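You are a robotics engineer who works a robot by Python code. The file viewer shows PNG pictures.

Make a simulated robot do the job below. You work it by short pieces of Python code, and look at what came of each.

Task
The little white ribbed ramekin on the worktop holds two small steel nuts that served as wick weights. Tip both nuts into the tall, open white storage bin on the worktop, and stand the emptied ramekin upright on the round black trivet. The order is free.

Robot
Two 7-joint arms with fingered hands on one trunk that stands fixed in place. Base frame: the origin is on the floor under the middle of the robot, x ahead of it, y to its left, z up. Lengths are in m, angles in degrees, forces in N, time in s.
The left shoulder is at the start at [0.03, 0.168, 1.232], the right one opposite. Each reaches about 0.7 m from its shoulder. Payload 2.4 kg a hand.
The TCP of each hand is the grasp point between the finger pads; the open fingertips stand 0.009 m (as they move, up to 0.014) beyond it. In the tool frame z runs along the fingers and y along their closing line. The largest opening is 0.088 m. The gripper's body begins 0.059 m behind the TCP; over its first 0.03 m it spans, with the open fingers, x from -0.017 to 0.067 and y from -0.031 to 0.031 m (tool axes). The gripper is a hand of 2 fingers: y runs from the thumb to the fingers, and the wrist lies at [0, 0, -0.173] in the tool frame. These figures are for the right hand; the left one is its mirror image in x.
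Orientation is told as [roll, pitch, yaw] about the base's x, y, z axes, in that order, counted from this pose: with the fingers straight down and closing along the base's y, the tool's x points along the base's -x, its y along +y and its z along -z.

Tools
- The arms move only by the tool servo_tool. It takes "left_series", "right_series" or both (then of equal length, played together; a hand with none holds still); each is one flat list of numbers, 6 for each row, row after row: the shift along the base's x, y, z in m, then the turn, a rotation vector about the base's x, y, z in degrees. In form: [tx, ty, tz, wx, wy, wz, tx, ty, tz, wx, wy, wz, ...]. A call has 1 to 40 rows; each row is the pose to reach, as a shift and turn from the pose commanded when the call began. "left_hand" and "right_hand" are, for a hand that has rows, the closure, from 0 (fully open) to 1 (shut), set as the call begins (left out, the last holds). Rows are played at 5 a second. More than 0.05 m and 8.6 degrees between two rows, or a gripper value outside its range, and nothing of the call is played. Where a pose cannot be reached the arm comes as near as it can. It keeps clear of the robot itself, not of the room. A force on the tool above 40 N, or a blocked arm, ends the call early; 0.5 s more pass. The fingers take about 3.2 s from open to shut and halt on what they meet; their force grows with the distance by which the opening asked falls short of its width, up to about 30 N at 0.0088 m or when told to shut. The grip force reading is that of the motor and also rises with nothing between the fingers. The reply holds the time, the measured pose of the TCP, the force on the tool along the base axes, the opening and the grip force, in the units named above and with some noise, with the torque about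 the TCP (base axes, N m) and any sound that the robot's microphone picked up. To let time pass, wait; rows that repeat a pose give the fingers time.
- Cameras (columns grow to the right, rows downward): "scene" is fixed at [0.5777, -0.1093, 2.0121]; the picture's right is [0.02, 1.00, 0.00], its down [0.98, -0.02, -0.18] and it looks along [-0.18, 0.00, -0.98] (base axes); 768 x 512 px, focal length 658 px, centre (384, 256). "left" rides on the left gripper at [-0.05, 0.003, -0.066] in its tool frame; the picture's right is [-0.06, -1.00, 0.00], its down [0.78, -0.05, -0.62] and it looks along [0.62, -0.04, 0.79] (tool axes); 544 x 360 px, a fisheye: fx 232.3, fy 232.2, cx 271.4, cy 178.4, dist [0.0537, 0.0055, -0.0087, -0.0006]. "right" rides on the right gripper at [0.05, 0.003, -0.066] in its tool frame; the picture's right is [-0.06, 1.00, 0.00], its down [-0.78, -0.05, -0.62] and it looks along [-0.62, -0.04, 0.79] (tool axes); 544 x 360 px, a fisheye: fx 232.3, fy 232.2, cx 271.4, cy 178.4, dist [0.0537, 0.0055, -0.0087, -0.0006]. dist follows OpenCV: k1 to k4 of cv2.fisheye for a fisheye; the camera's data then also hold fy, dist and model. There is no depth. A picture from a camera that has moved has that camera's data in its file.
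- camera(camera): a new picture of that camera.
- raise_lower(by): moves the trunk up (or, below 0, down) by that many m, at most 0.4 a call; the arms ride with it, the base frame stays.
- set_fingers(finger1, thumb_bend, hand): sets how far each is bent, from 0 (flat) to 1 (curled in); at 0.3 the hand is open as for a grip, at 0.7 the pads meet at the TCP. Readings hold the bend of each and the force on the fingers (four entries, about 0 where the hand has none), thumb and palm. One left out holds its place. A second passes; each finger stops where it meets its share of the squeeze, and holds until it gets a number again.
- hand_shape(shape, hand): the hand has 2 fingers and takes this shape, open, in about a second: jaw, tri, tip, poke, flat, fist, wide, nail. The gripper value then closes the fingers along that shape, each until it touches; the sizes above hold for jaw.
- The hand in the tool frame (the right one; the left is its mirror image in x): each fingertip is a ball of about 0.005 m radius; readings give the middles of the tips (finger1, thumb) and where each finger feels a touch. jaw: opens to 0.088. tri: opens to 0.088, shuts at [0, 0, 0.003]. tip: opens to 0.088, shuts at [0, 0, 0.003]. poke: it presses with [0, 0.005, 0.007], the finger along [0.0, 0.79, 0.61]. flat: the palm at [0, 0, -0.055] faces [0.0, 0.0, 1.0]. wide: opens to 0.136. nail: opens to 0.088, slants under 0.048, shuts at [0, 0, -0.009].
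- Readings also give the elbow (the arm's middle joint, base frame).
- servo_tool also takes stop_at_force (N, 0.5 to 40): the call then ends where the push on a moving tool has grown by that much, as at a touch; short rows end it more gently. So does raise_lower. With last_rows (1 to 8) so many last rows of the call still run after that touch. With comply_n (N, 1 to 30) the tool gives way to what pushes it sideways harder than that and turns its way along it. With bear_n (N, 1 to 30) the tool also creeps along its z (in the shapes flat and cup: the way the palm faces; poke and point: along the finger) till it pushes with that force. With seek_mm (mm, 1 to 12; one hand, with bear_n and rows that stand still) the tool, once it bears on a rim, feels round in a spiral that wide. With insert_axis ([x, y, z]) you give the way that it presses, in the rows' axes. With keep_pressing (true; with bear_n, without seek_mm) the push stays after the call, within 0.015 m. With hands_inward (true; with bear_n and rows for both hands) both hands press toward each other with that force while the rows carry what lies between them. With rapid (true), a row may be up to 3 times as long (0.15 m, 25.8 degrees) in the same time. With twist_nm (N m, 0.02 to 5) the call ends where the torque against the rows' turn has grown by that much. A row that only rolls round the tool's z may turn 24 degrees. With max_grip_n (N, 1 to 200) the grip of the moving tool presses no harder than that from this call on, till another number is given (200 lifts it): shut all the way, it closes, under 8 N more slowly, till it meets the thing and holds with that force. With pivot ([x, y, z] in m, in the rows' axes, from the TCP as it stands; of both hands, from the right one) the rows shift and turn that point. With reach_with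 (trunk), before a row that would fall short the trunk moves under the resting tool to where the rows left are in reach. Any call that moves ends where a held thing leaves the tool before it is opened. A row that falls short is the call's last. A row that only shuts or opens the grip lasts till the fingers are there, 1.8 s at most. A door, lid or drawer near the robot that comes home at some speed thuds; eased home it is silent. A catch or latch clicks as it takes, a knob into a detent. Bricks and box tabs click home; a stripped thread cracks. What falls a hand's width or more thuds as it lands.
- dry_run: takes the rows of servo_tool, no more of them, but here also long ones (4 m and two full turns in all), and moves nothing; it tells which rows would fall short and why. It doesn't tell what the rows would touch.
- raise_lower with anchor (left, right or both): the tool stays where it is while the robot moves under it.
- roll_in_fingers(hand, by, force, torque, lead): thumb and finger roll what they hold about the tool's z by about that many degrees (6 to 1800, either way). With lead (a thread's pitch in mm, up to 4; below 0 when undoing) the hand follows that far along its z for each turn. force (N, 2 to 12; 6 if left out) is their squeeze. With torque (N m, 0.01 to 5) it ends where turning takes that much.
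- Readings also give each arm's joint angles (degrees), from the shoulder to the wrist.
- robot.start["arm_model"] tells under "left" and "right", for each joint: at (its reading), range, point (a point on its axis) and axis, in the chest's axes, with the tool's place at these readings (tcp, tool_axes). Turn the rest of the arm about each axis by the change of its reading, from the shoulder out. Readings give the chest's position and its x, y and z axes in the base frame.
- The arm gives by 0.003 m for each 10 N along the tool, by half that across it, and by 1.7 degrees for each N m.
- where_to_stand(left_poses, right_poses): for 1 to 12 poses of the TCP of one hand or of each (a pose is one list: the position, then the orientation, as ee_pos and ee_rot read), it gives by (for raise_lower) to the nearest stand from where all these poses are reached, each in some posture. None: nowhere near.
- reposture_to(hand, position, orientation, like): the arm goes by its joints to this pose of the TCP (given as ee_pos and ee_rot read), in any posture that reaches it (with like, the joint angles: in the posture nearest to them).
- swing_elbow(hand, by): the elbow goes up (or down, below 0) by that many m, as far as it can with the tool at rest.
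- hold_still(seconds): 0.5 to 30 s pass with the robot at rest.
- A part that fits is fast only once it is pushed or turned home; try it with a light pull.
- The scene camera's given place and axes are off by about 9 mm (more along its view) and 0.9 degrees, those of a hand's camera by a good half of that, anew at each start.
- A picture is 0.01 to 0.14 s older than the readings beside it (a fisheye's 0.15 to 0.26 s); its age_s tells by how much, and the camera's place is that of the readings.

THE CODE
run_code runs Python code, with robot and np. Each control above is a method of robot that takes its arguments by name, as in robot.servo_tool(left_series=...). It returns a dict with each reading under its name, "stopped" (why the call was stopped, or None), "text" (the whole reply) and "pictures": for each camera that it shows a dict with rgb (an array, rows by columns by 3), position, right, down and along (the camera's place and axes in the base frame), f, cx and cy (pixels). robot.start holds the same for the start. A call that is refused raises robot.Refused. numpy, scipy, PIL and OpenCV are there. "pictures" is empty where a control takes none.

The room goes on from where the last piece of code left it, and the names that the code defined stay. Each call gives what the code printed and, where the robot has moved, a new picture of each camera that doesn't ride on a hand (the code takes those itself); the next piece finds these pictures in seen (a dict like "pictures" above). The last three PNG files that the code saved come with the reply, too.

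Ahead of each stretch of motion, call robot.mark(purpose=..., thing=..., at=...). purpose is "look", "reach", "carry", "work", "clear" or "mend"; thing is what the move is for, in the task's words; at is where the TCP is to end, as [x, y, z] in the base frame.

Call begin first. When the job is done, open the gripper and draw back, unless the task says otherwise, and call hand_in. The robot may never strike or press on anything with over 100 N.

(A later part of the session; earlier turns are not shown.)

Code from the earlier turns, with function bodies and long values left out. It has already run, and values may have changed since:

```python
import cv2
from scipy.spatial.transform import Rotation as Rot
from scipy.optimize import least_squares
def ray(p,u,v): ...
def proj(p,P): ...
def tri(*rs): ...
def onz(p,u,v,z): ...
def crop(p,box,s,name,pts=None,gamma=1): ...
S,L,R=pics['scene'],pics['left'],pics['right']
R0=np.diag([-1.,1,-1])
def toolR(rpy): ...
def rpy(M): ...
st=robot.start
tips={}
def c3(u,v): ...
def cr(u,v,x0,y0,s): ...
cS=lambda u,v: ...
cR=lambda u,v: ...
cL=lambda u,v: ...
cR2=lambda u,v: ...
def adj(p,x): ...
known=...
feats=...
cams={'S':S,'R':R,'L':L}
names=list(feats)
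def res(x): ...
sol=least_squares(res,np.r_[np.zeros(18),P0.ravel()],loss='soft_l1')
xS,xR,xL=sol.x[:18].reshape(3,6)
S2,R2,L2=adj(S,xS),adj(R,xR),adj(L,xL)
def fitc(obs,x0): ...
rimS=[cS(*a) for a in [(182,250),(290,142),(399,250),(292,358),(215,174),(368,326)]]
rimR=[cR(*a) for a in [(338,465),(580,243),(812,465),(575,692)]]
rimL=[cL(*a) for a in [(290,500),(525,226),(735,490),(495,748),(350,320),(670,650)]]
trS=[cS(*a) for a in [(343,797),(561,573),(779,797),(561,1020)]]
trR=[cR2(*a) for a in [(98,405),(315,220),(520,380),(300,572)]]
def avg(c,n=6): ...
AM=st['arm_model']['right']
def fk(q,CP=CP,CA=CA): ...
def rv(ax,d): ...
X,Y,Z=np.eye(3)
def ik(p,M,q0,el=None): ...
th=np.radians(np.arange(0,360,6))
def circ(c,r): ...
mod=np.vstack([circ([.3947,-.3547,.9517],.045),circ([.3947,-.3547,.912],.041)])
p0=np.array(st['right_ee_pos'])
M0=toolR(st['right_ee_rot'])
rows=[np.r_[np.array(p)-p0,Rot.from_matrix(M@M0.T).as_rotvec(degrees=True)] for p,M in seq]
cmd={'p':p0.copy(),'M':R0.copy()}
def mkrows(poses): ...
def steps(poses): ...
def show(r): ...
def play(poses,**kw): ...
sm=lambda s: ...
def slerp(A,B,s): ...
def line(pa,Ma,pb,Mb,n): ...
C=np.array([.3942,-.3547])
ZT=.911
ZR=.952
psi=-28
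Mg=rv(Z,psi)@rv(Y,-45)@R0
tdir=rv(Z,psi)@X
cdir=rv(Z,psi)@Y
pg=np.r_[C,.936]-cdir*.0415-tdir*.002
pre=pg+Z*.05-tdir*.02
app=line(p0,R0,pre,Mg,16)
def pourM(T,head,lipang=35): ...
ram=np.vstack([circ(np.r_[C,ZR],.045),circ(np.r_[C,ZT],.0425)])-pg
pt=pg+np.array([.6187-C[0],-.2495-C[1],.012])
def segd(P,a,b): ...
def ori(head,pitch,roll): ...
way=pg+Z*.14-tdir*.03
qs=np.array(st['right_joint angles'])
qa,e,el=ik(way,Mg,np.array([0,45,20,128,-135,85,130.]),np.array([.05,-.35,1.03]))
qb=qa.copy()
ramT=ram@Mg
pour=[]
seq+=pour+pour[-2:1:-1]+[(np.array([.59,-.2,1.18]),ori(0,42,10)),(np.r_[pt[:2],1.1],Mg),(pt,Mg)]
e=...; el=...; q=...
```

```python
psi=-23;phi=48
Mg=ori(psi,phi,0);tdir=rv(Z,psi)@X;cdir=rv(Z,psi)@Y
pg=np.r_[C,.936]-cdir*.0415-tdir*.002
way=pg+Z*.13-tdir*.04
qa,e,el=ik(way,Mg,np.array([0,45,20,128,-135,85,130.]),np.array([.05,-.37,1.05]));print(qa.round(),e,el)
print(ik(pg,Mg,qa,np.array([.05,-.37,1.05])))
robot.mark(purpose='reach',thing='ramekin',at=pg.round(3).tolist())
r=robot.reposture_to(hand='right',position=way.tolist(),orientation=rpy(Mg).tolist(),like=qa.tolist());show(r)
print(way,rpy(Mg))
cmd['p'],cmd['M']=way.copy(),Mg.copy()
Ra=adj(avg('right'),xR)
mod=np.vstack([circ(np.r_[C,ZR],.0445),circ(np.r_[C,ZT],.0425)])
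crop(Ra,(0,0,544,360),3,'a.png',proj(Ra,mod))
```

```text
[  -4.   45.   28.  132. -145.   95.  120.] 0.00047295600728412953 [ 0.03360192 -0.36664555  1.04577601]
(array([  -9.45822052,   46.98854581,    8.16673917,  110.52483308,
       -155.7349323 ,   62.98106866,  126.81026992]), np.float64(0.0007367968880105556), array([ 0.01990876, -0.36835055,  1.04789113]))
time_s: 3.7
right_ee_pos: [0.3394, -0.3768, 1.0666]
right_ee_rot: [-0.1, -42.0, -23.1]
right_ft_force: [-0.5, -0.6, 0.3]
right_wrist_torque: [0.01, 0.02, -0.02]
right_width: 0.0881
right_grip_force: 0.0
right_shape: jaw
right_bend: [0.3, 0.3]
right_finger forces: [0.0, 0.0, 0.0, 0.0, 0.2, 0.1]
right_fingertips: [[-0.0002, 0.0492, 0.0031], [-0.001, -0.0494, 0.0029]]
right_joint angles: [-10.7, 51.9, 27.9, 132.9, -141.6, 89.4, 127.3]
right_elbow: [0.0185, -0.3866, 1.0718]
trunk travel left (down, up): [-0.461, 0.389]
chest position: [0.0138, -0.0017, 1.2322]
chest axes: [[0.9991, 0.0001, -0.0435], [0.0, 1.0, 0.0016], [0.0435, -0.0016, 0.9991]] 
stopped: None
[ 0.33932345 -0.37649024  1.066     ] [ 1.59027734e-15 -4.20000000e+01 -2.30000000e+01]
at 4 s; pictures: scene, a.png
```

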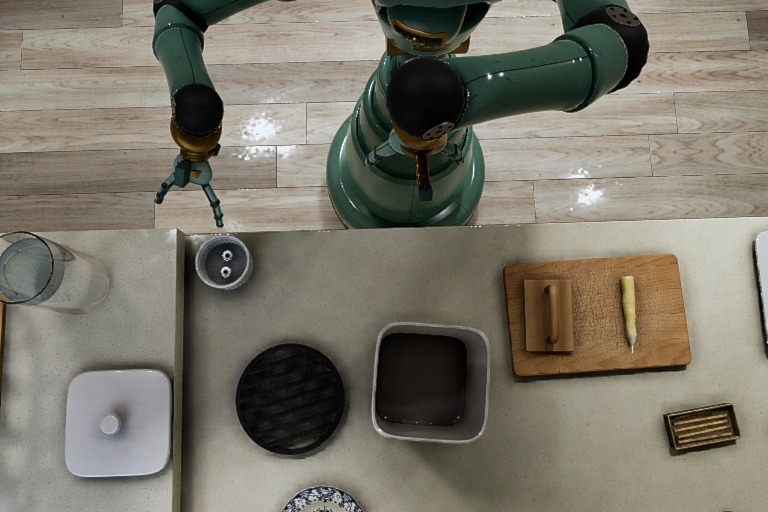

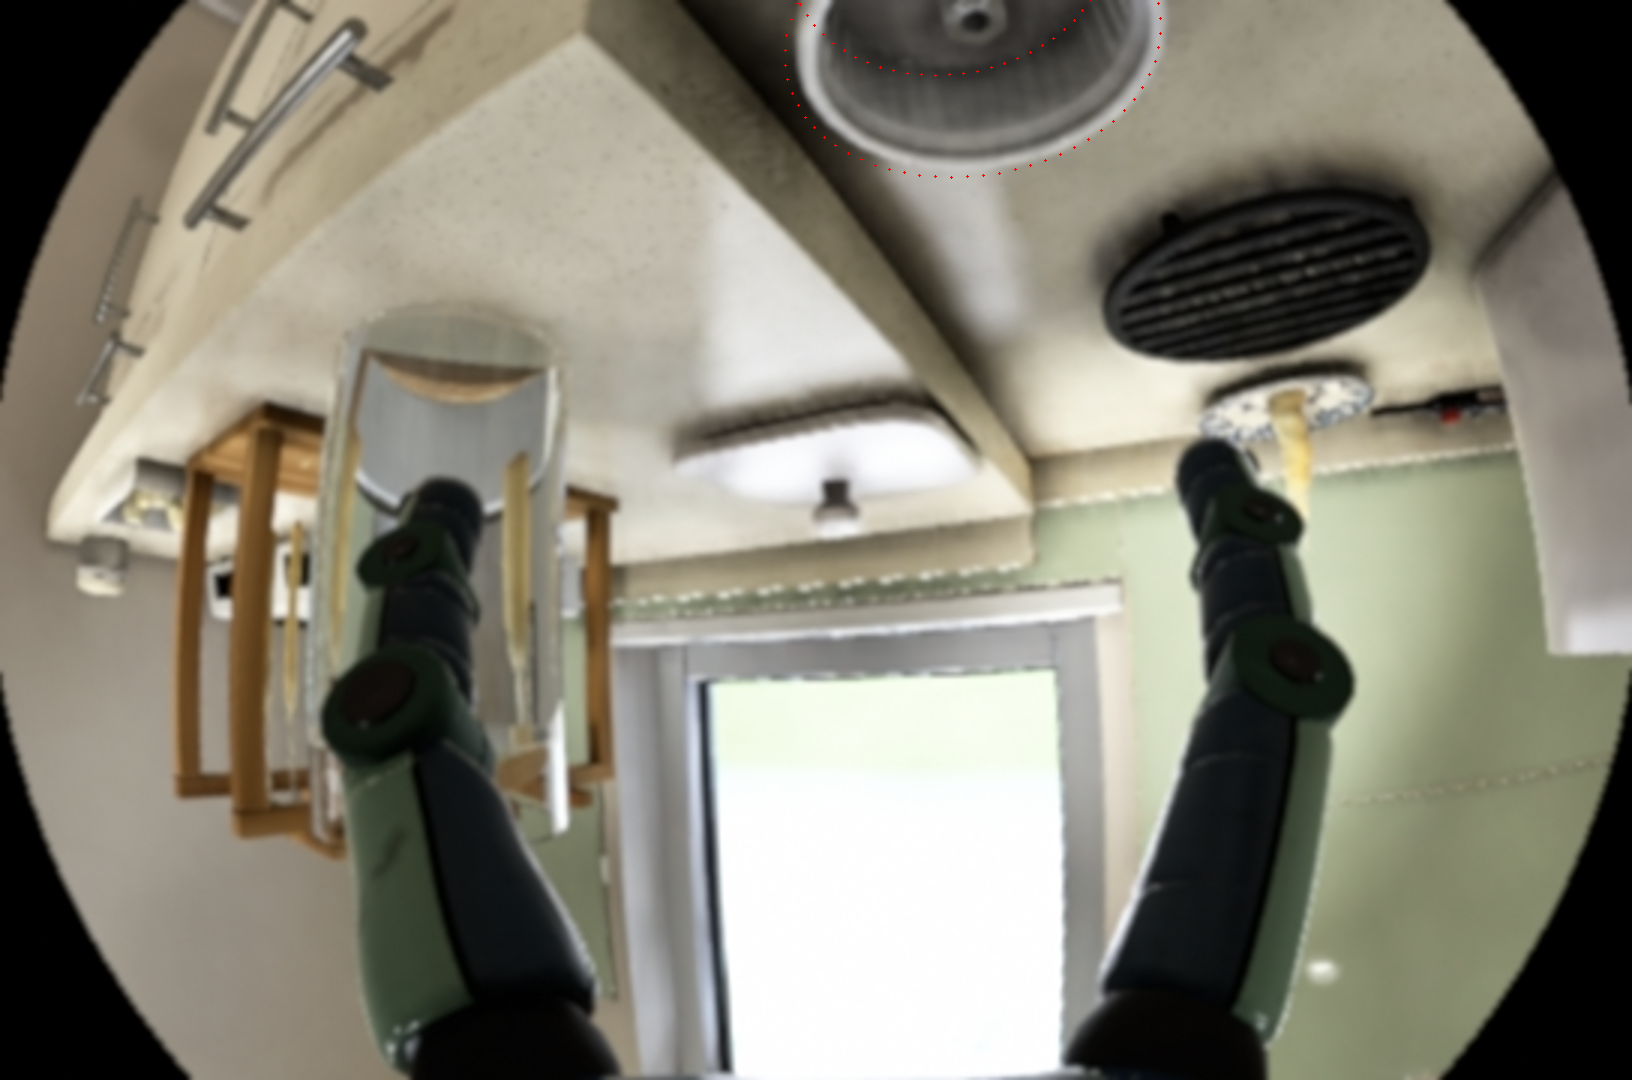

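```python
Sa=avg('scene');Ra0=avg('right')
ta=np.array(r['right_ee_pos'])+np.array(r['right_fingertips'])@toolR(r['right_ee_rot']).T
crop(Sa,(140,150,270,300),8,'a.png',proj(S2,ta),.7)
cams['A']=Ra0
feats['n2']['A']=c3(974,18);feats['steptop']['A']=c3(587,33);feats['knob']['A']=c3(836,525)
def res(x):
    Cm={c:adj(cams[c],x[6*i:6*i+6]) for i,c in enumerate('SRL')}
    for c in cams:
        if c not in 'SRL': Cm[c]=adj(cams[c],x[6:12])
    r=[]
    for i,(a,b) in enumerate([(.006,.6),(.003,.35),(.003,.35)]):
        r+=list(x[6*i:6*i+3]/a)+list(x[6*i+3:6*i+6]/b)
    for c,P,uv,s in known: r+=list((proj(Cm[c],P)[0]-uv)/s)
    for j,n in enumerate(names):
        P=x[18+3*j:21+3*j]
        for c,uv in feats[n].items(): r+=list((proj(Cm[c],P)[0]-uv)/(0.5 if n[0]=='n' else 1))
        if n[0]=='f': r.append(P[2]/.002)
    return np.array(r)
sol=least_squares(res,sol.x,loss='soft_l1')
print(sol.x[:18].reshape(3,6).round(4)); print(res(sol.x).round(1))
for j,n in enumerate(names[:7]): print(n,sol.x[18+3*j:21+3*j].round(4))
xS,xR,xL=sol.x[:18].reshape(3,6)
S2,R2,L2,Ra=adj(S,xS),adj(R,xR),adj(L,xL),adj(Ra0,xR)
rimA=[c3(*a) for a in [(797,45),(835,125),(955,168),(1090,128),(1162,20)]]
trA=[c3(*a) for a in [(1104,312),(1130,350),(1200,361),(1320,338),(1410,290),(1430,250)]]
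print('rim',fitc([(S2,rimS),(R2,rimR),(L2,rimL),(Ra,rimA)],[.39,-.35,.96,.04]))
print('trivet',fitc([(S2,trS),(R2,trR),(Ra,trA)],[.6,-.25,.93,.09]))
pre=pg+Z*.04-tdir*.015
seq=[(pre,Mg),(pg,Mg),(pg+Z*.08,Mg),(np.array([.47,-.27,1.16]),ori(-5,phi,0))]+pour+pour[-2:1:-1]+[(np.array([.59,-.2,1.18]),ori(0,44,10)),(np.array([.6,-.289,1.1]),Mg),(np.array([.6,-.289,.95]),Mg)]
print(robot.dry_run(right_series=mkrows(seq).ravel().tolist())['text'])
```

```text
[[ 4.400e-03 -4.800e-03 -6.400e-03 -9.868e-01  7.557e-01  2.793e-01]
 [-7.000e-04  3.800e-03  3.900e-03  3.839e-01  9.260e-02  1.790e-02]
 [ 2.300e-03 -1.300e-03 -4.200e-03  3.667e-01 -2.288e-01 -4.247e-01]]
[ 0.7 -0.8 -1.1 -1.6  1.3  0.5 -0.2  1.3  1.3  1.1  0.3  0.1  0.8 -0.4
 -1.4  1.  -0.7 -1.2 -2.1 -0.5  0.1 -0.6  0.7  0.4  0.   0.4  0.1  0.2
 -0.8 -0.1  0.4  0.1  0.5 -0.1  0.2 -0.2  0.5  0.3 -0.1  0.3  0.4 -0.4
  0.2  0.2  0.2  0.1 -0.  -0.6  0.2 -0.1 -0.   0.1  1.1  0.   0.4  0.8
 -0.6 -0.4 -0.6  0.2 -0.2 -0.6 -0.   0.5 -0.5 -0.4 -0.1 -0.  -0.3 -0.1
 -0.4 -0.   0.1 -0.  -0.1  0.1  0.  -0.2  0.   1.1 -0.  -0.3  0.3 -0.2
  0.9 -0.4 -0.  -0.3  0.6 -1.1  3.   0.  -0.3 -0.2 -0.6 -0.7  0.   0.2
 -0.1  0.5 -0.1 -0.  -0.3  0.4 -1.7  0.8  0.   0.6 -1.1  1.6 -0.5 -0. ]
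n1 [ 0.3808 -0.3511  0.9204]
n2 [ 0.4087 -0.354   0.92  ]
steptop [ 0.3405 -0.4238  0.9593]
stepbot [ 0.3403 -0.4253  0.9115]
candle [0.4397 0.3199 0.9338]
triv [ 0.6219 -0.2475  0.9153]
knob [ 0.6461 -0.506   1.0037]
rim (array([ 0.3962, -0.3534,  0.9481,  0.0449]), np.float64(0.0021))
trivet (array([ 0.6212, -0.2471,  0.9176,  0.089 ]), np.float64(0.0025))
every row is in reach
right fingertips at the last pose, as now bent (base frame): [[0.622, -0.245, 0.947], [0.582, -0.336, 0.948]]
at 4 s; pictures: scene, a.png
```

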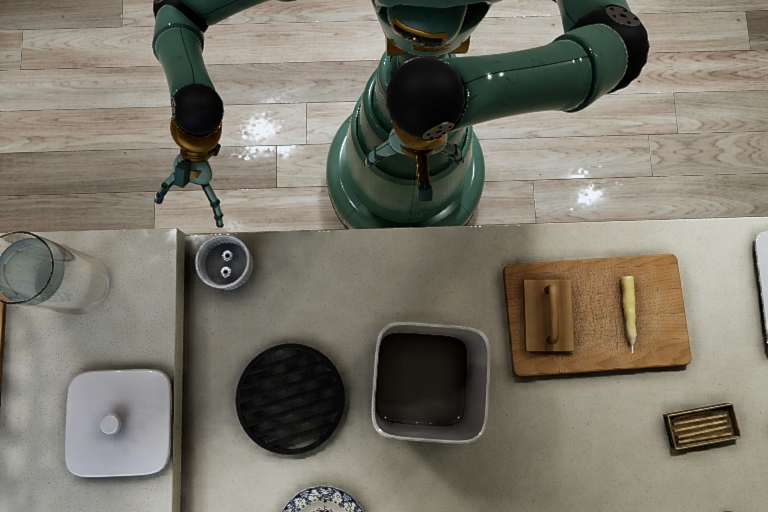

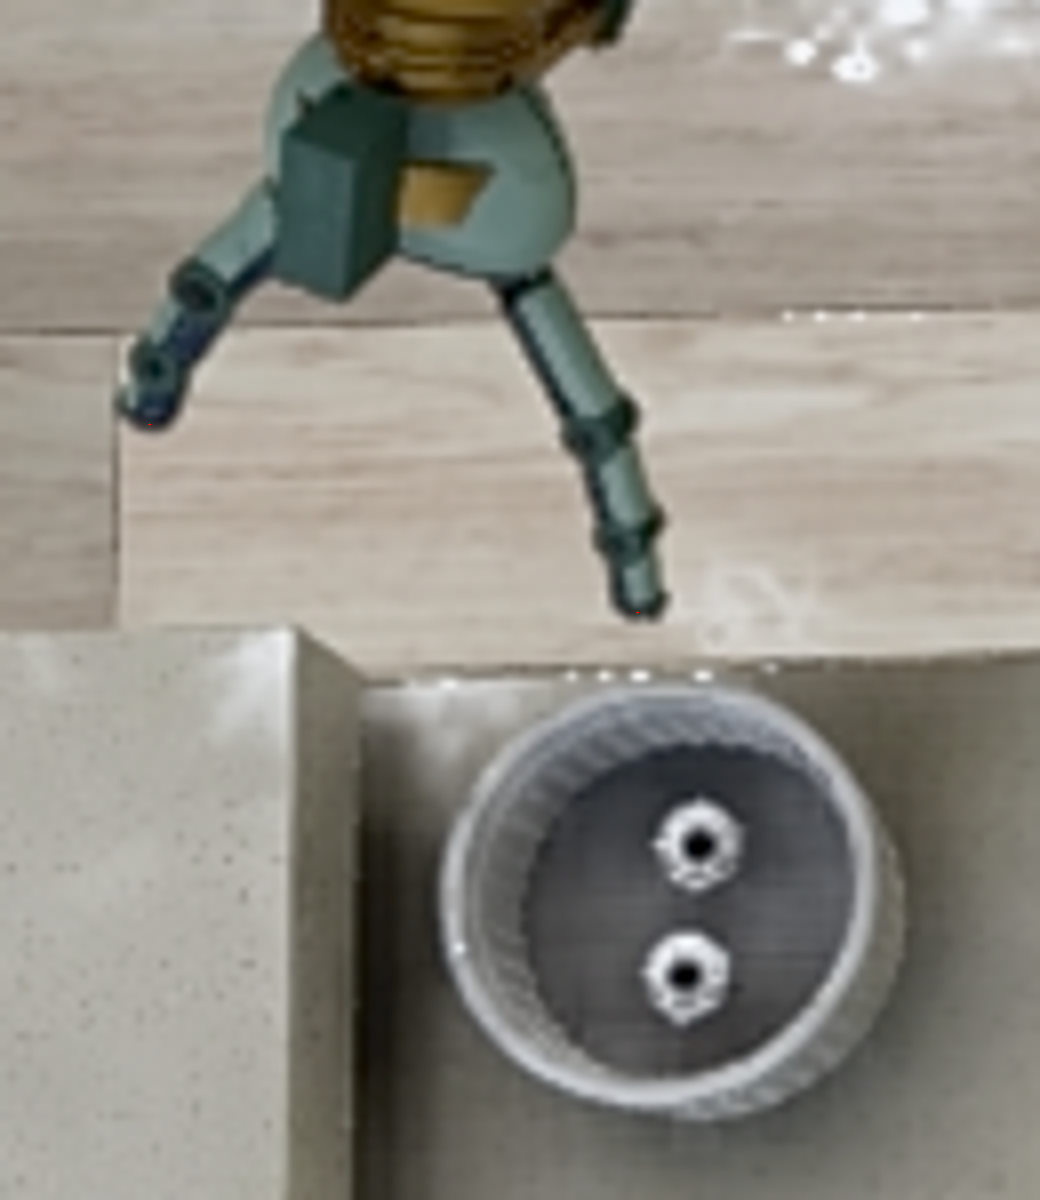

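```python
C=np.array([.3963,-.3530]);ZT=.909;ZR=.949
pg=np.r_[C,.933]-cdir*.0413-tdir*.002
pre=pg+Z*.045-tdir*.015
robot.mark(purpose='reach',thing='ramekin',at=pg.round(3).tolist())
r=play(line(cmd['p'],Mg,pre,Mg,10),right_hand=0.72)
Rb0=avg('right');Rb=adj(Rb0,xR);Sb=avg('scene')
tb=np.array(r['right_ee_pos'])+np.array(r['right_fingertips'])@toolR(r['right_ee_rot']).T
mod=np.vstack([circ(np.r_[C,ZR],.0445),circ(np.r_[C,ZT],.0425),tb])
crop(Rb,(0,0,544,360),3,'a.png',proj(Rb,mod),.8)
crop(Sb,(150,170,270,300),8,'b.png',proj(S2,mod),.7)
```

```text
time_s: 6.1
right_ee_pos: [0.3642, -0.3838, 0.978]
right_ee_rot: [-0.1, -42.0, -23.1]
right_ft_force: [-0.5, -0.2, -0.2]
right_wrist_torque: [0.02, -0.05, 0.02]
right_width: 0.0237
right_grip_force: 0.0
right_shape: jaw
right_bend: [0.59, 0.59]
right_finger forces: [0.0, 0.0, 0.0, 0.0, 0.1, 0.1]
right_fingertips: [[0.0004, 0.0165, 0.0039], [0.0001, -0.0187, 0.003]]
right_joint angles: [-11.1, 46.1, 15.7, 120.3, -153.1, 73.1, 125.0]
right_elbow: [0.0133, -0.3674, 1.0475]
right joints allow a turn about the tool's z of: [80.0, -360.0]
trunk travel left (down, up): [-0.461, 0.389]
chest position: [0.0139, -0.0019, 1.231]
chest axes: [[0.999, 0.0001, -0.0438], [0.0, 1.0, 0.0016], [0.0438, -0.0016, 0.999]] 
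stopped: None
at 6 s; pictures: scene, a.png, b.png
```

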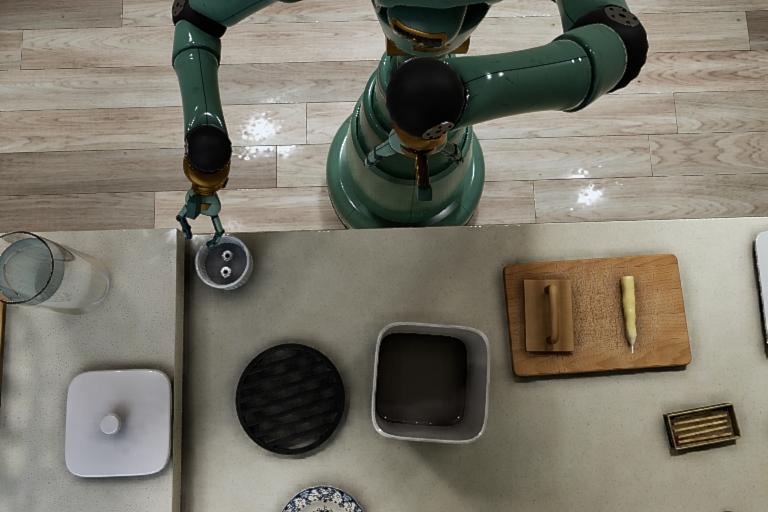

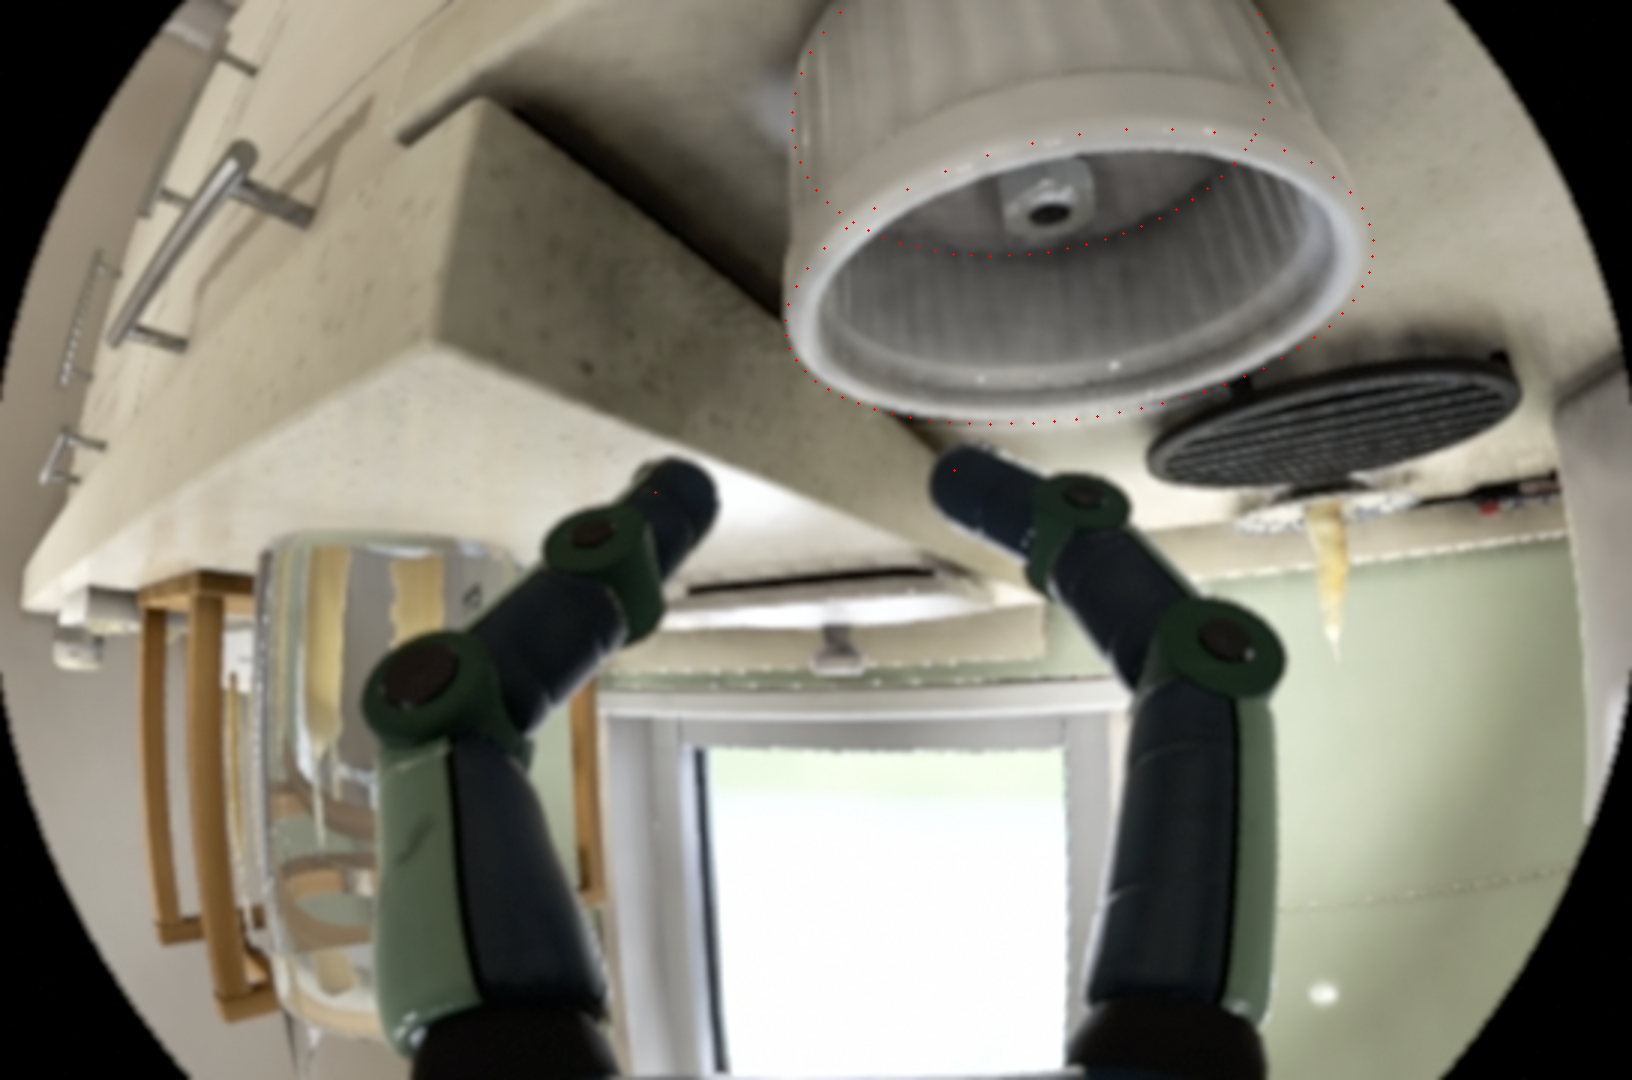

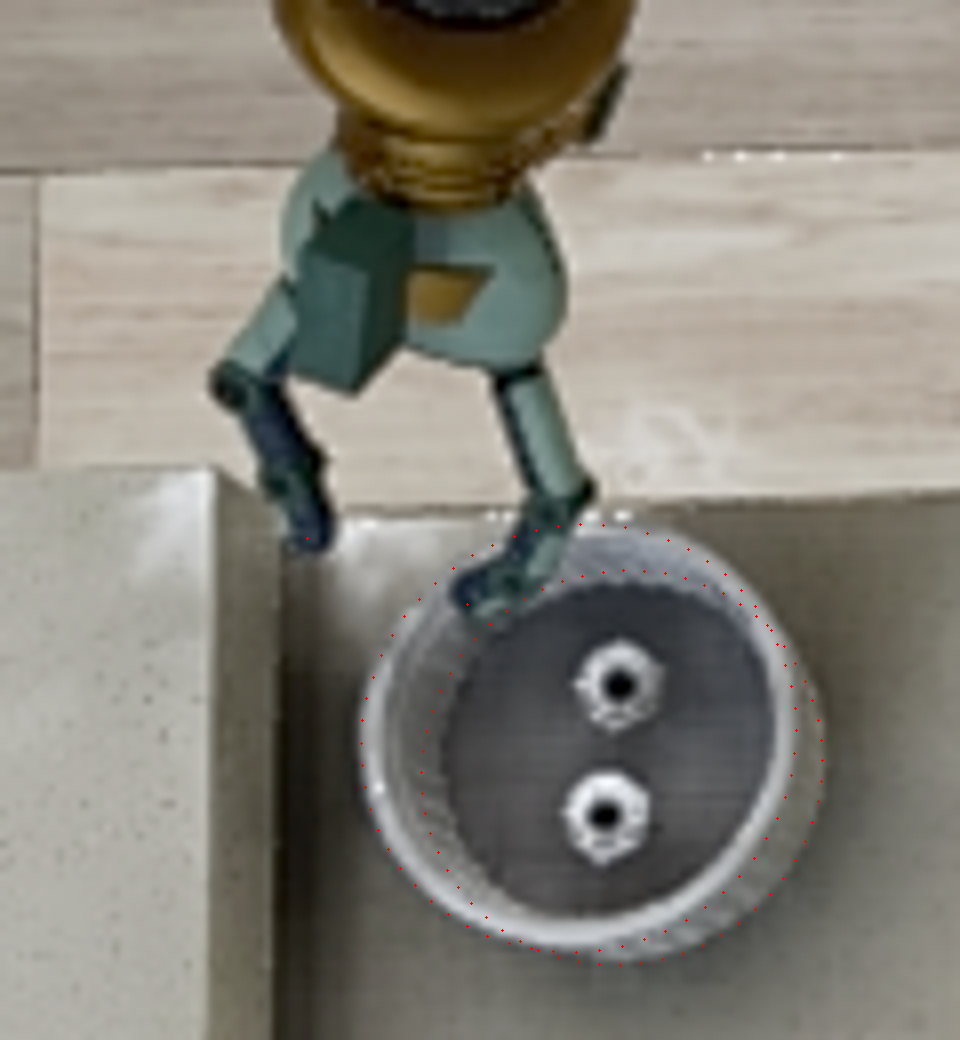

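```python
psi=-28;Mg=ori(psi,phi,0);tdir=rv(Z,psi)@X;cdir=rv(Z,psi)@Y
pg=np.r_[C,.933]-cdir*.0413-tdir*.002
path=line(cmd['p'],cmd['M'],pg,Mg,7)
d=robot.dry_run(right_series=mkrows(path).ravel().tolist())['text'];print(d)
if d.startswith('every'):
    robot.mark(purpose='reach',thing='ramekin',at=pg.round(3).tolist())
    r=play(path,stop_at_force=6)
    if r['stopped'] is None:
        Rc0=avg('right',2)
        r=play([(pg,Mg)]*5,right_hand=1.0)
    Rd0=avg('right');Rd=adj(Rd0,xR);Sd=avg('scene')
    mod=np.vstack([circ(np.r_[C,ZR],.0445),circ(np.r_[C,ZT],.0425)])
    crop(Rd,(0,0,544,360),3,'a.png',proj(Rd,mod),.8)
    crop(Sd,(150,170,270,300),8,'b.png',proj(S2,mod),.7)
```

```text
every row is in reach
right fingertips at the last pose, as now bent (base frame): [[0.385, -0.375, 0.93], [0.368, -0.405, 0.931]]
time_s: 8.6
right_ee_pos: [0.3755, -0.3876, 0.9321]
right_ee_rot: [-0.1, -41.9, -27.8]
right_ft_force: [0.6, -0.3, 0.3]
right_wrist_torque: [-0.01, 0.03, 0.01]
right_width: 0.0238
right_grip_force: 0.0
right_shape: jaw
right_bend: [0.59, 0.59]
right_finger forces: [0.0, 0.1, 0.1, 0.0, 0.1, 0.0]
right_fingertips: [[0.0004, 0.0165, 0.0039], [0.0001, -0.0187, 0.003]]
right_joint angles: [-7.4, 40.5, 9.4, 112.3, -162.3, 68.7, 127.4]
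right_elbow: [0.0243, -0.3478, 1.0284]
right joints allow a turn about the tool's z of: [50.0, -350.0]
trunk travel left (down, up): [-0.461, 0.389]
chest position: [0.014, -0.0017, 1.231]
chest axes: [[0.999, 0.0001, -0.0439], [0.0, 1.0, 0.0015], [0.0439, -0.0015, 0.999]] 
stopped: None
time_s: 10.6
right_ee_pos: [0.3754, -0.3878, 0.9319]
right_ee_rot: [-0.2, -41.9, -27.8]
right_ft_force: [-0.1, -0.8, 0.5]
right_mean force: [-0.04, -0.27, 0.19]
right_wrist_torque: [0.01, -0.02, 0.03]
right_width: 0.0019
right_grip_force: 29.8
right_shape: jaw
right_bend: [0.72, 0.68]
right_finger forces: [27.6, 0.0, 0.0, 0.1, 28.1, 0.0]
right_fingertips: [[-0.0004, 0.0032, 0.0025], [0.0, -0.0051, 0.002]]
right_touch: [[-0.0004, 0.0022, 0.0017], [0.0002, -0.003, 0.0015]]
right_joint angles: [-7.5, 40.5, 9.4, 112.2, -162.2, 68.6, 127.4]
right_elbow: [0.021, -0.347, 1.0267]
right joints allow a turn about the tool's z of: [50.0, -350.0]
trunk travel left (down, up): [-0.461, 0.389]
chest position: [0.014, -0.0019, 1.231]
chest axes: [[0.999, 0.0001, -0.0439], [0.0, 1.0, 0.0016], [0.0439, -0.0016, 0.999]] 
stopped: None
at 11 s; pictures: scene, a.png, b.png
```

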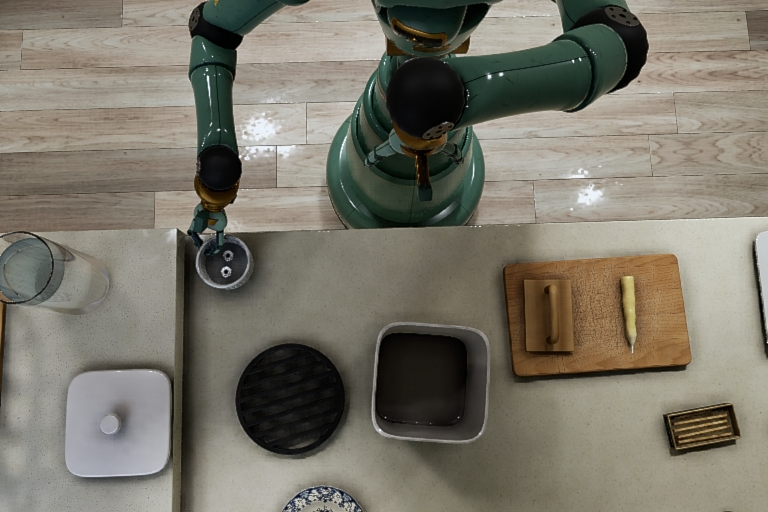

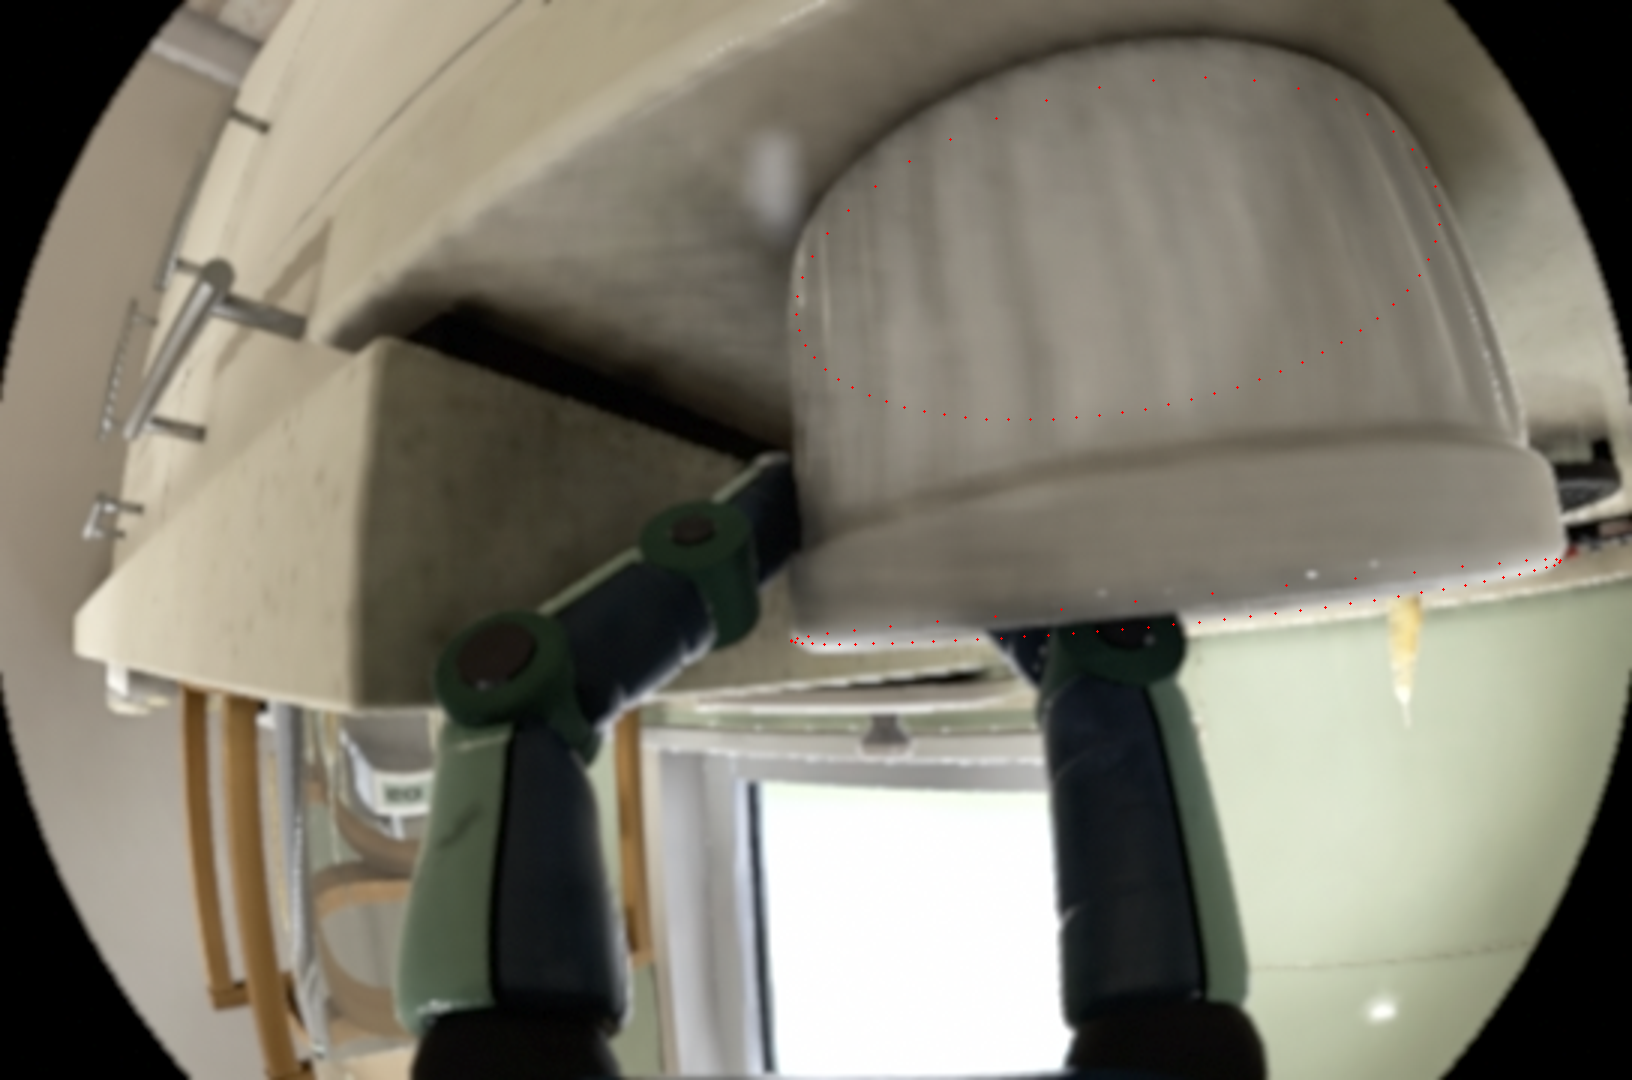

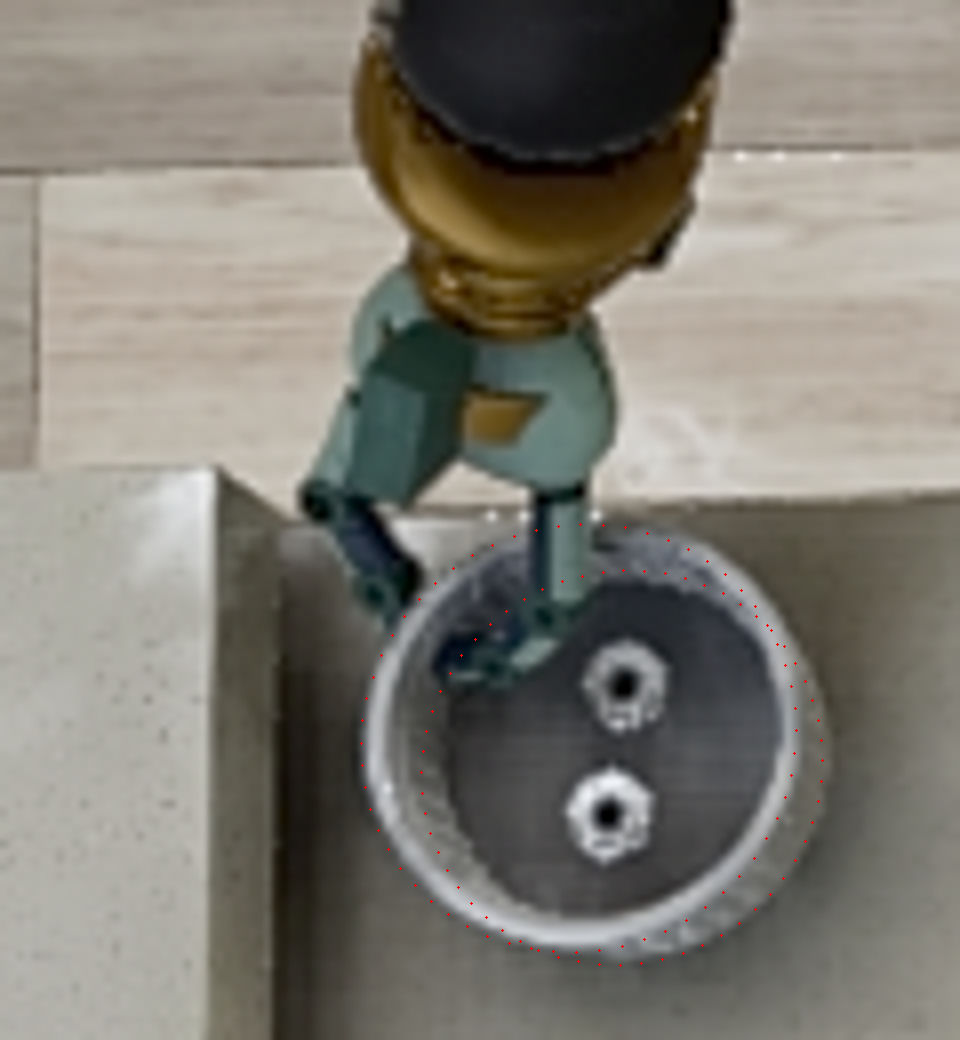

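```python
rg=r
robot.mark(purpose='carry',thing='ramekin',at=[.567,-.166,1.17])
p1=pg+np.array([.005,.004,.035])
path=[(pg+(p1-pg)*np.array([s*s,s*s,s]),Mg) for s in sm(np.arange(1,7)/6)]
r=play(path)
Re0=avg('right');Re=adj(Re0,xR);Se=avg('scene')
crop(Re,(0,0,544,360),3,'a.png',proj(Re,mod+p1-pg),.8)
crop(Se,(150,170,270,300),8,'b.png',proj(S2,mod+p1-pg),.7)
```

```text
time_s: 12.0
right_ee_pos: [0.3787, -0.384, 0.9669]
right_ee_rot: [-0.3, -41.8, -27.6]
right_ft_force: [-0.4, 1.1, -2.4]
right_wrist_torque: [-0.07, 0.07, 0.03]
right_width: 0.0041
right_grip_force: 29.7
right_shape: jaw
right_bend: [0.7, 0.69]
right_finger forces: [27.7, 0.0, 0.0, 0.0, 26.8, 0.1]
right_fingertips: [[0.0, 0.0056, 0.0033], [-0.0004, -0.002, -0.0003]]
right_touch: [[-0.0004, 0.0051, 0.0027], [0.0007, -0.0006, 0.0014]]
right_joint angles: [-4.7, 42.5, 10.7, 116.5, -159.5, 75.8, 127.4]
right_elbow: [0.0332, -0.353, 1.0338]
right joints allow a turn about the tool's z of: [60.0, -340.0]
trunk travel left (down, up): [-0.461, 0.389]
chest position: [0.0143, -0.0019, 1.231]
chest axes: [[0.999, 0.0, -0.0441], [0.0, 1.0, 0.0017], [0.0441, -0.0017, 0.999]] 
stopped: None
at 12 s; pictures: scene, a.png, b.png
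```

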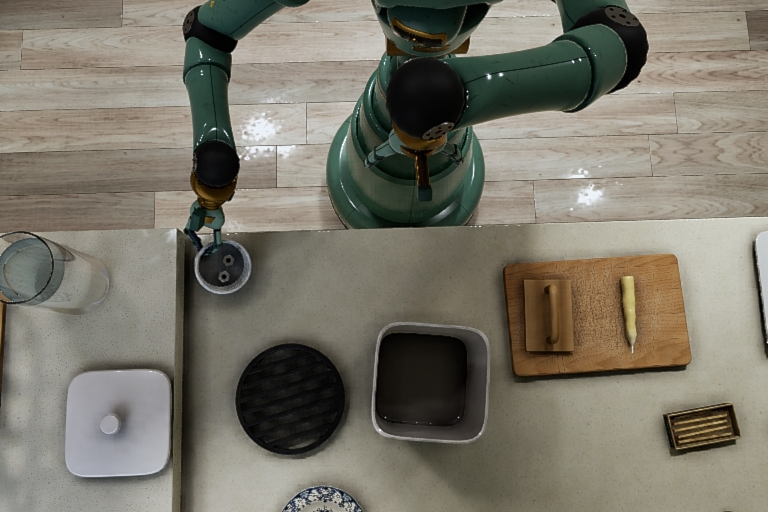

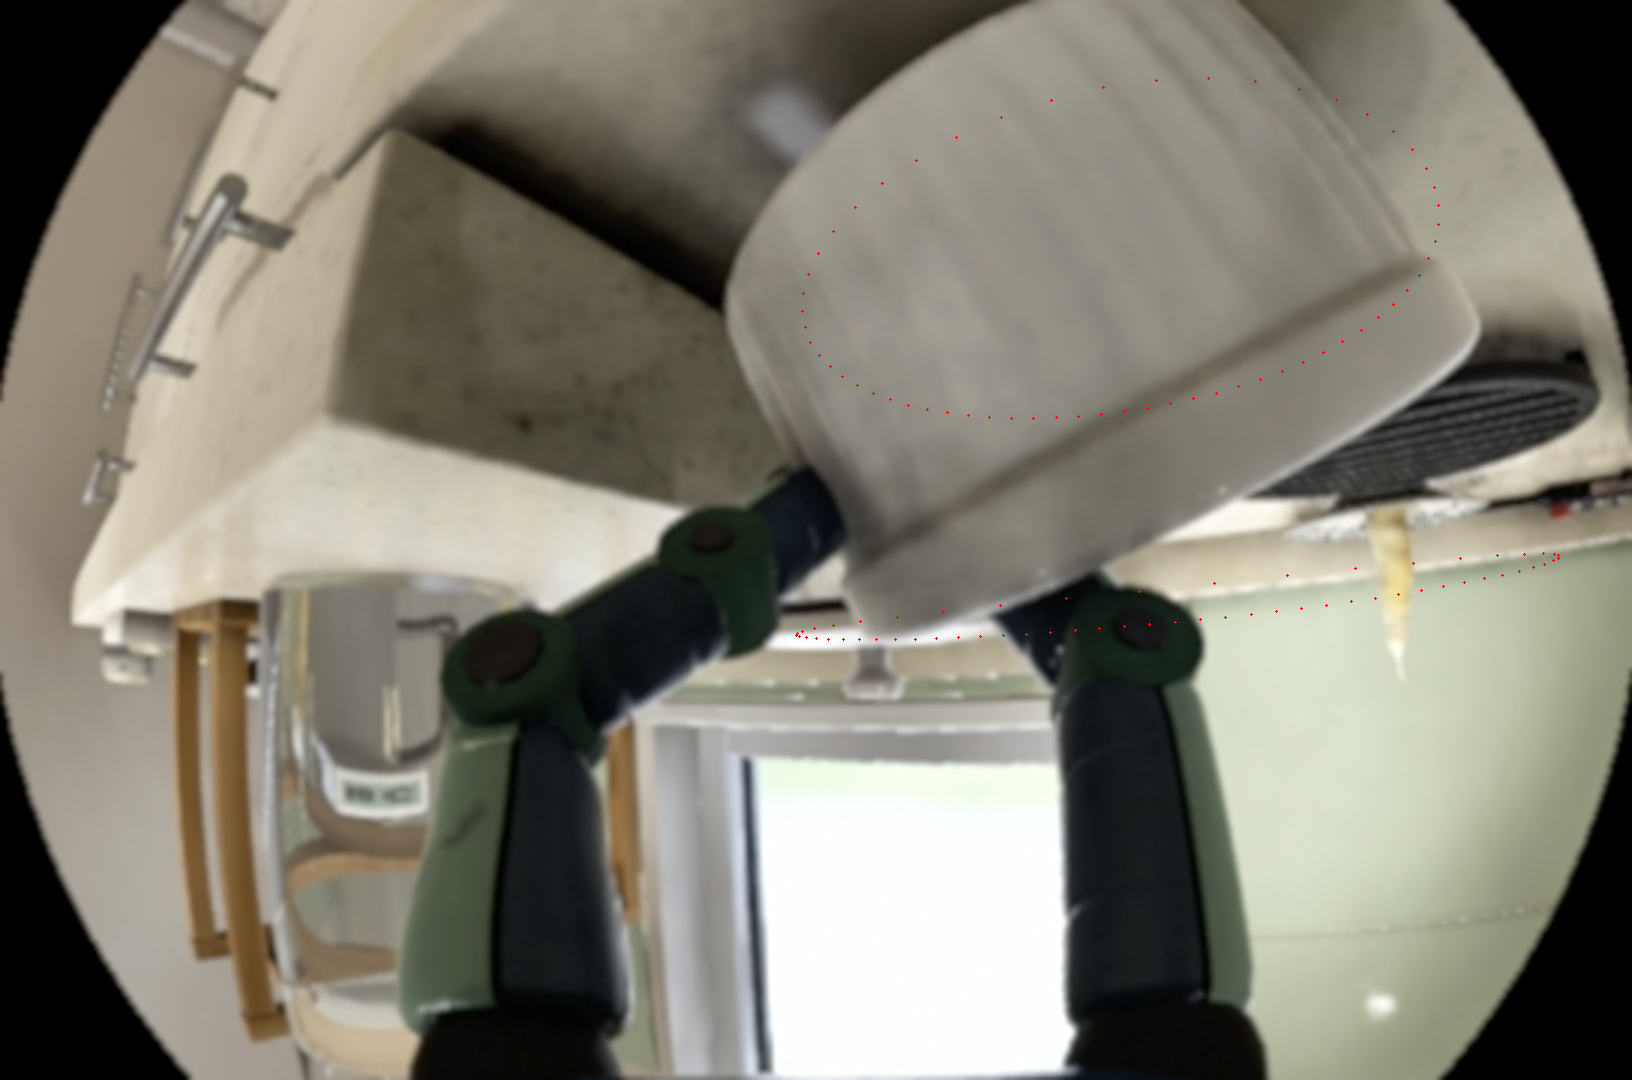

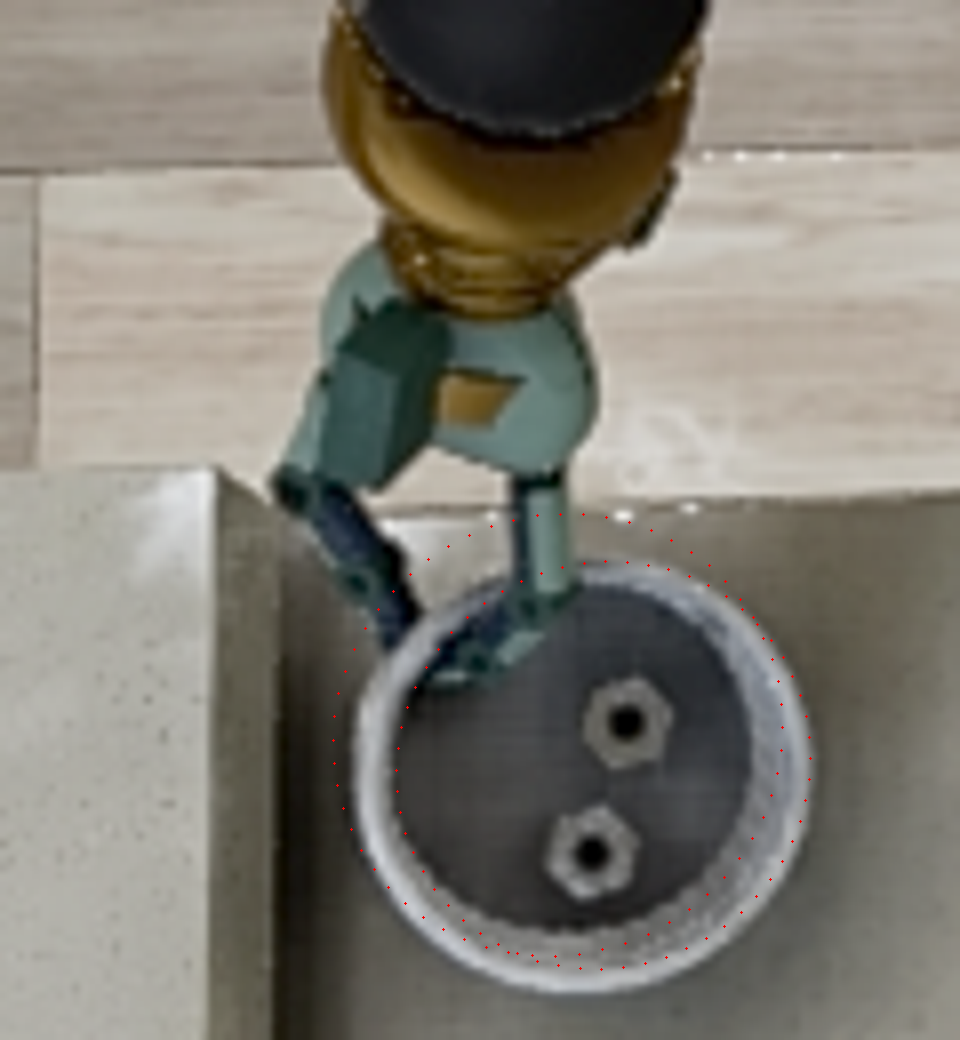

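```python
from scipy.spatial import ConvexHull
from scipy.ndimage import map_coordinates
th2=np.radians(np.arange(0,360,3))
def ring(c,Q,r,h): return c+np.c_[r*np.cos(th2),r*np.sin(th2),h+0*th2]@Q.T
def pdist(poly,pts):
    poly=poly.astype(np.float32)
    return [cv2.pointPolygonTest(poly,(float(u),float(v)),True) for u,v in pts]
def pd(poly,pts):
    a=poly;b=np.roll(poly,-1,0);out=[]
    for P in np.array(pts):
        s=np.clip(((P-a)*(b-a)).sum(1)/((b-a)**2).sum(1),0,1);d=np.linalg.norm(P-a-s[:,None]*(b-a),axis=1);i=d.argmin()
        e=b[i]-a[i];f=P-a[i];out.append(d[i]*np.sign(e[0]*f[1]-e[1]*f[0]))
    return out
def hull(u): return u[ConvexHull(u).vertices]
def rres(c,Q,g,cam,o):
    H,rb,rt,hb=g
    r=[]
    r+=pd(hull(proj(cam,np.vstack([ring(c,Q,rb,0),ring(c,Q,rb+.0005,hb)]))),o['body'])
    r+=pd(hull(proj(cam,np.vstack([ring(c,Q,rt,hb),ring(c,Q,rt,H-.001),ring(c,Q,rt-.0015,H)]))),o['band'])
    if 'edge' in o: r+=list(.5*np.array(pd(hull(proj(cam,ring(c,Q,rt,hb))),o['edge'])))
    if 'S' in o: r+=list(2*np.array(pd(proj(S2,ring(c,Q,rt,H-.001)),o['S'])))
    return r
m3=lambda l:[c3(*a) for a in l]; mS=lambda l:[cr(*a,150,170,8) for a in l]
oB={'body':m3([(797,75),(830,8),(790,180),(1258,8),(1305,110)]),'band':m3([(783,310),(830,393),(1000,425),(1200,395),(1340,312),(1370,240)]),'edge':m3([(900,130),(1000,90),(1120,70),(1250,90)]),'S':mS([(361,750),(570,952),(797,730),(640,533)])}
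oD={'body':m3([(790,330),(805,225),(900,118),(1050,52),(1200,35),(1340,70),(1420,150),(1490,310)]),'band':m3([(850,655),(950,645),(1250,622),(1450,592),(1550,570),(1560,510)]),'edge':m3([(900,515),(1100,470),(1300,445),(1450,437)]),'S':mS([(365,750),(575,952),(802,730),(645,532)])}
oE={'body':m3([(765,410),(726,305),(760,210),(870,92),(1000,12),(1250,10),(1380,190)]),'band':m3([(900,640),(980,615),(1160,542),(1300,465),(1440,378),(1480,325)]),'edge':m3([(950,520),(1100,440),(1250,358),(1400,275)]),'S':mS([(352,780),(580,995),(812,780),(620,560),(420,935),(745,930)])}
def f(x):
    g=x[:4]
    return rres(np.r_[x[4:6],x[8]],np.eye(3),g,Rb,oB)+rres(x[6:9],np.eye(3),g,Rd,oD)+rres(x[9:12],Rot.from_rotvec([x[12],x[13],0]).as_matrix(),g,Re,oE)
s=least_squares(f,[.043,.0425,.045,.034,.396,-.353,.396,-.352,.906,.39,-.36,.925,-.35,.2],x_scale=[.001]*12+[.02]*2)
print(s.x.round(4),np.round(s.fun,1))
G=s.x[:4];Qe=Rot.from_rotvec([s.x[12],s.x[13],0]).as_matrix();ce=s.x[9:12];cd=s.x[6:9]
print('tilt',np.degrees(np.hypot(*s.x[12:14])),Qe@Z,'lowest',ring(ce,Qe,G[1],0)[:,2].min(),'table',s.x[8])
print(robot.camera(camera='right')['text'])
```

```text
[ 0.0449  0.0427  0.0447  0.036   0.3967 -0.3531  0.3955 -0.3528  0.9049
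  0.3965 -0.3617  0.9267 -0.326   0.2716] [ 1.1  0.7 -0.4 -0.9  0.3 -0.4 -0.7  0.2 -0.2  0.6  0.6 -0.4 -0.2 -0.4
 -0.1 -0.3 -0.7  0.2 -0.2 -0.8  0.3 -1.1 -0.4  0.3  1.5  1.8 -2.7 -2.1
 -0.  -0.6  0.4  0.9 -0.2  0.6 -0.  -0.  -0.5 -0.8  0.8  1.1 -1.2 -0.2
  0.7 -0.2 -0.3 -0.   0.3  0.4  0.3  0.4 -0.8  0.5 -0.2  0.5  0.4  0.5
  0.2 -0.4  0.4 -0.9  1.3  0.4 -0.3  0.5]
tilt 24.314265282036494 [0.26356766 0.31632729 0.91130079] lowest 0.9090700185534338 table 0.9048754624977502
taken
at 12 s; pictures: none, as the robot has not moved
```

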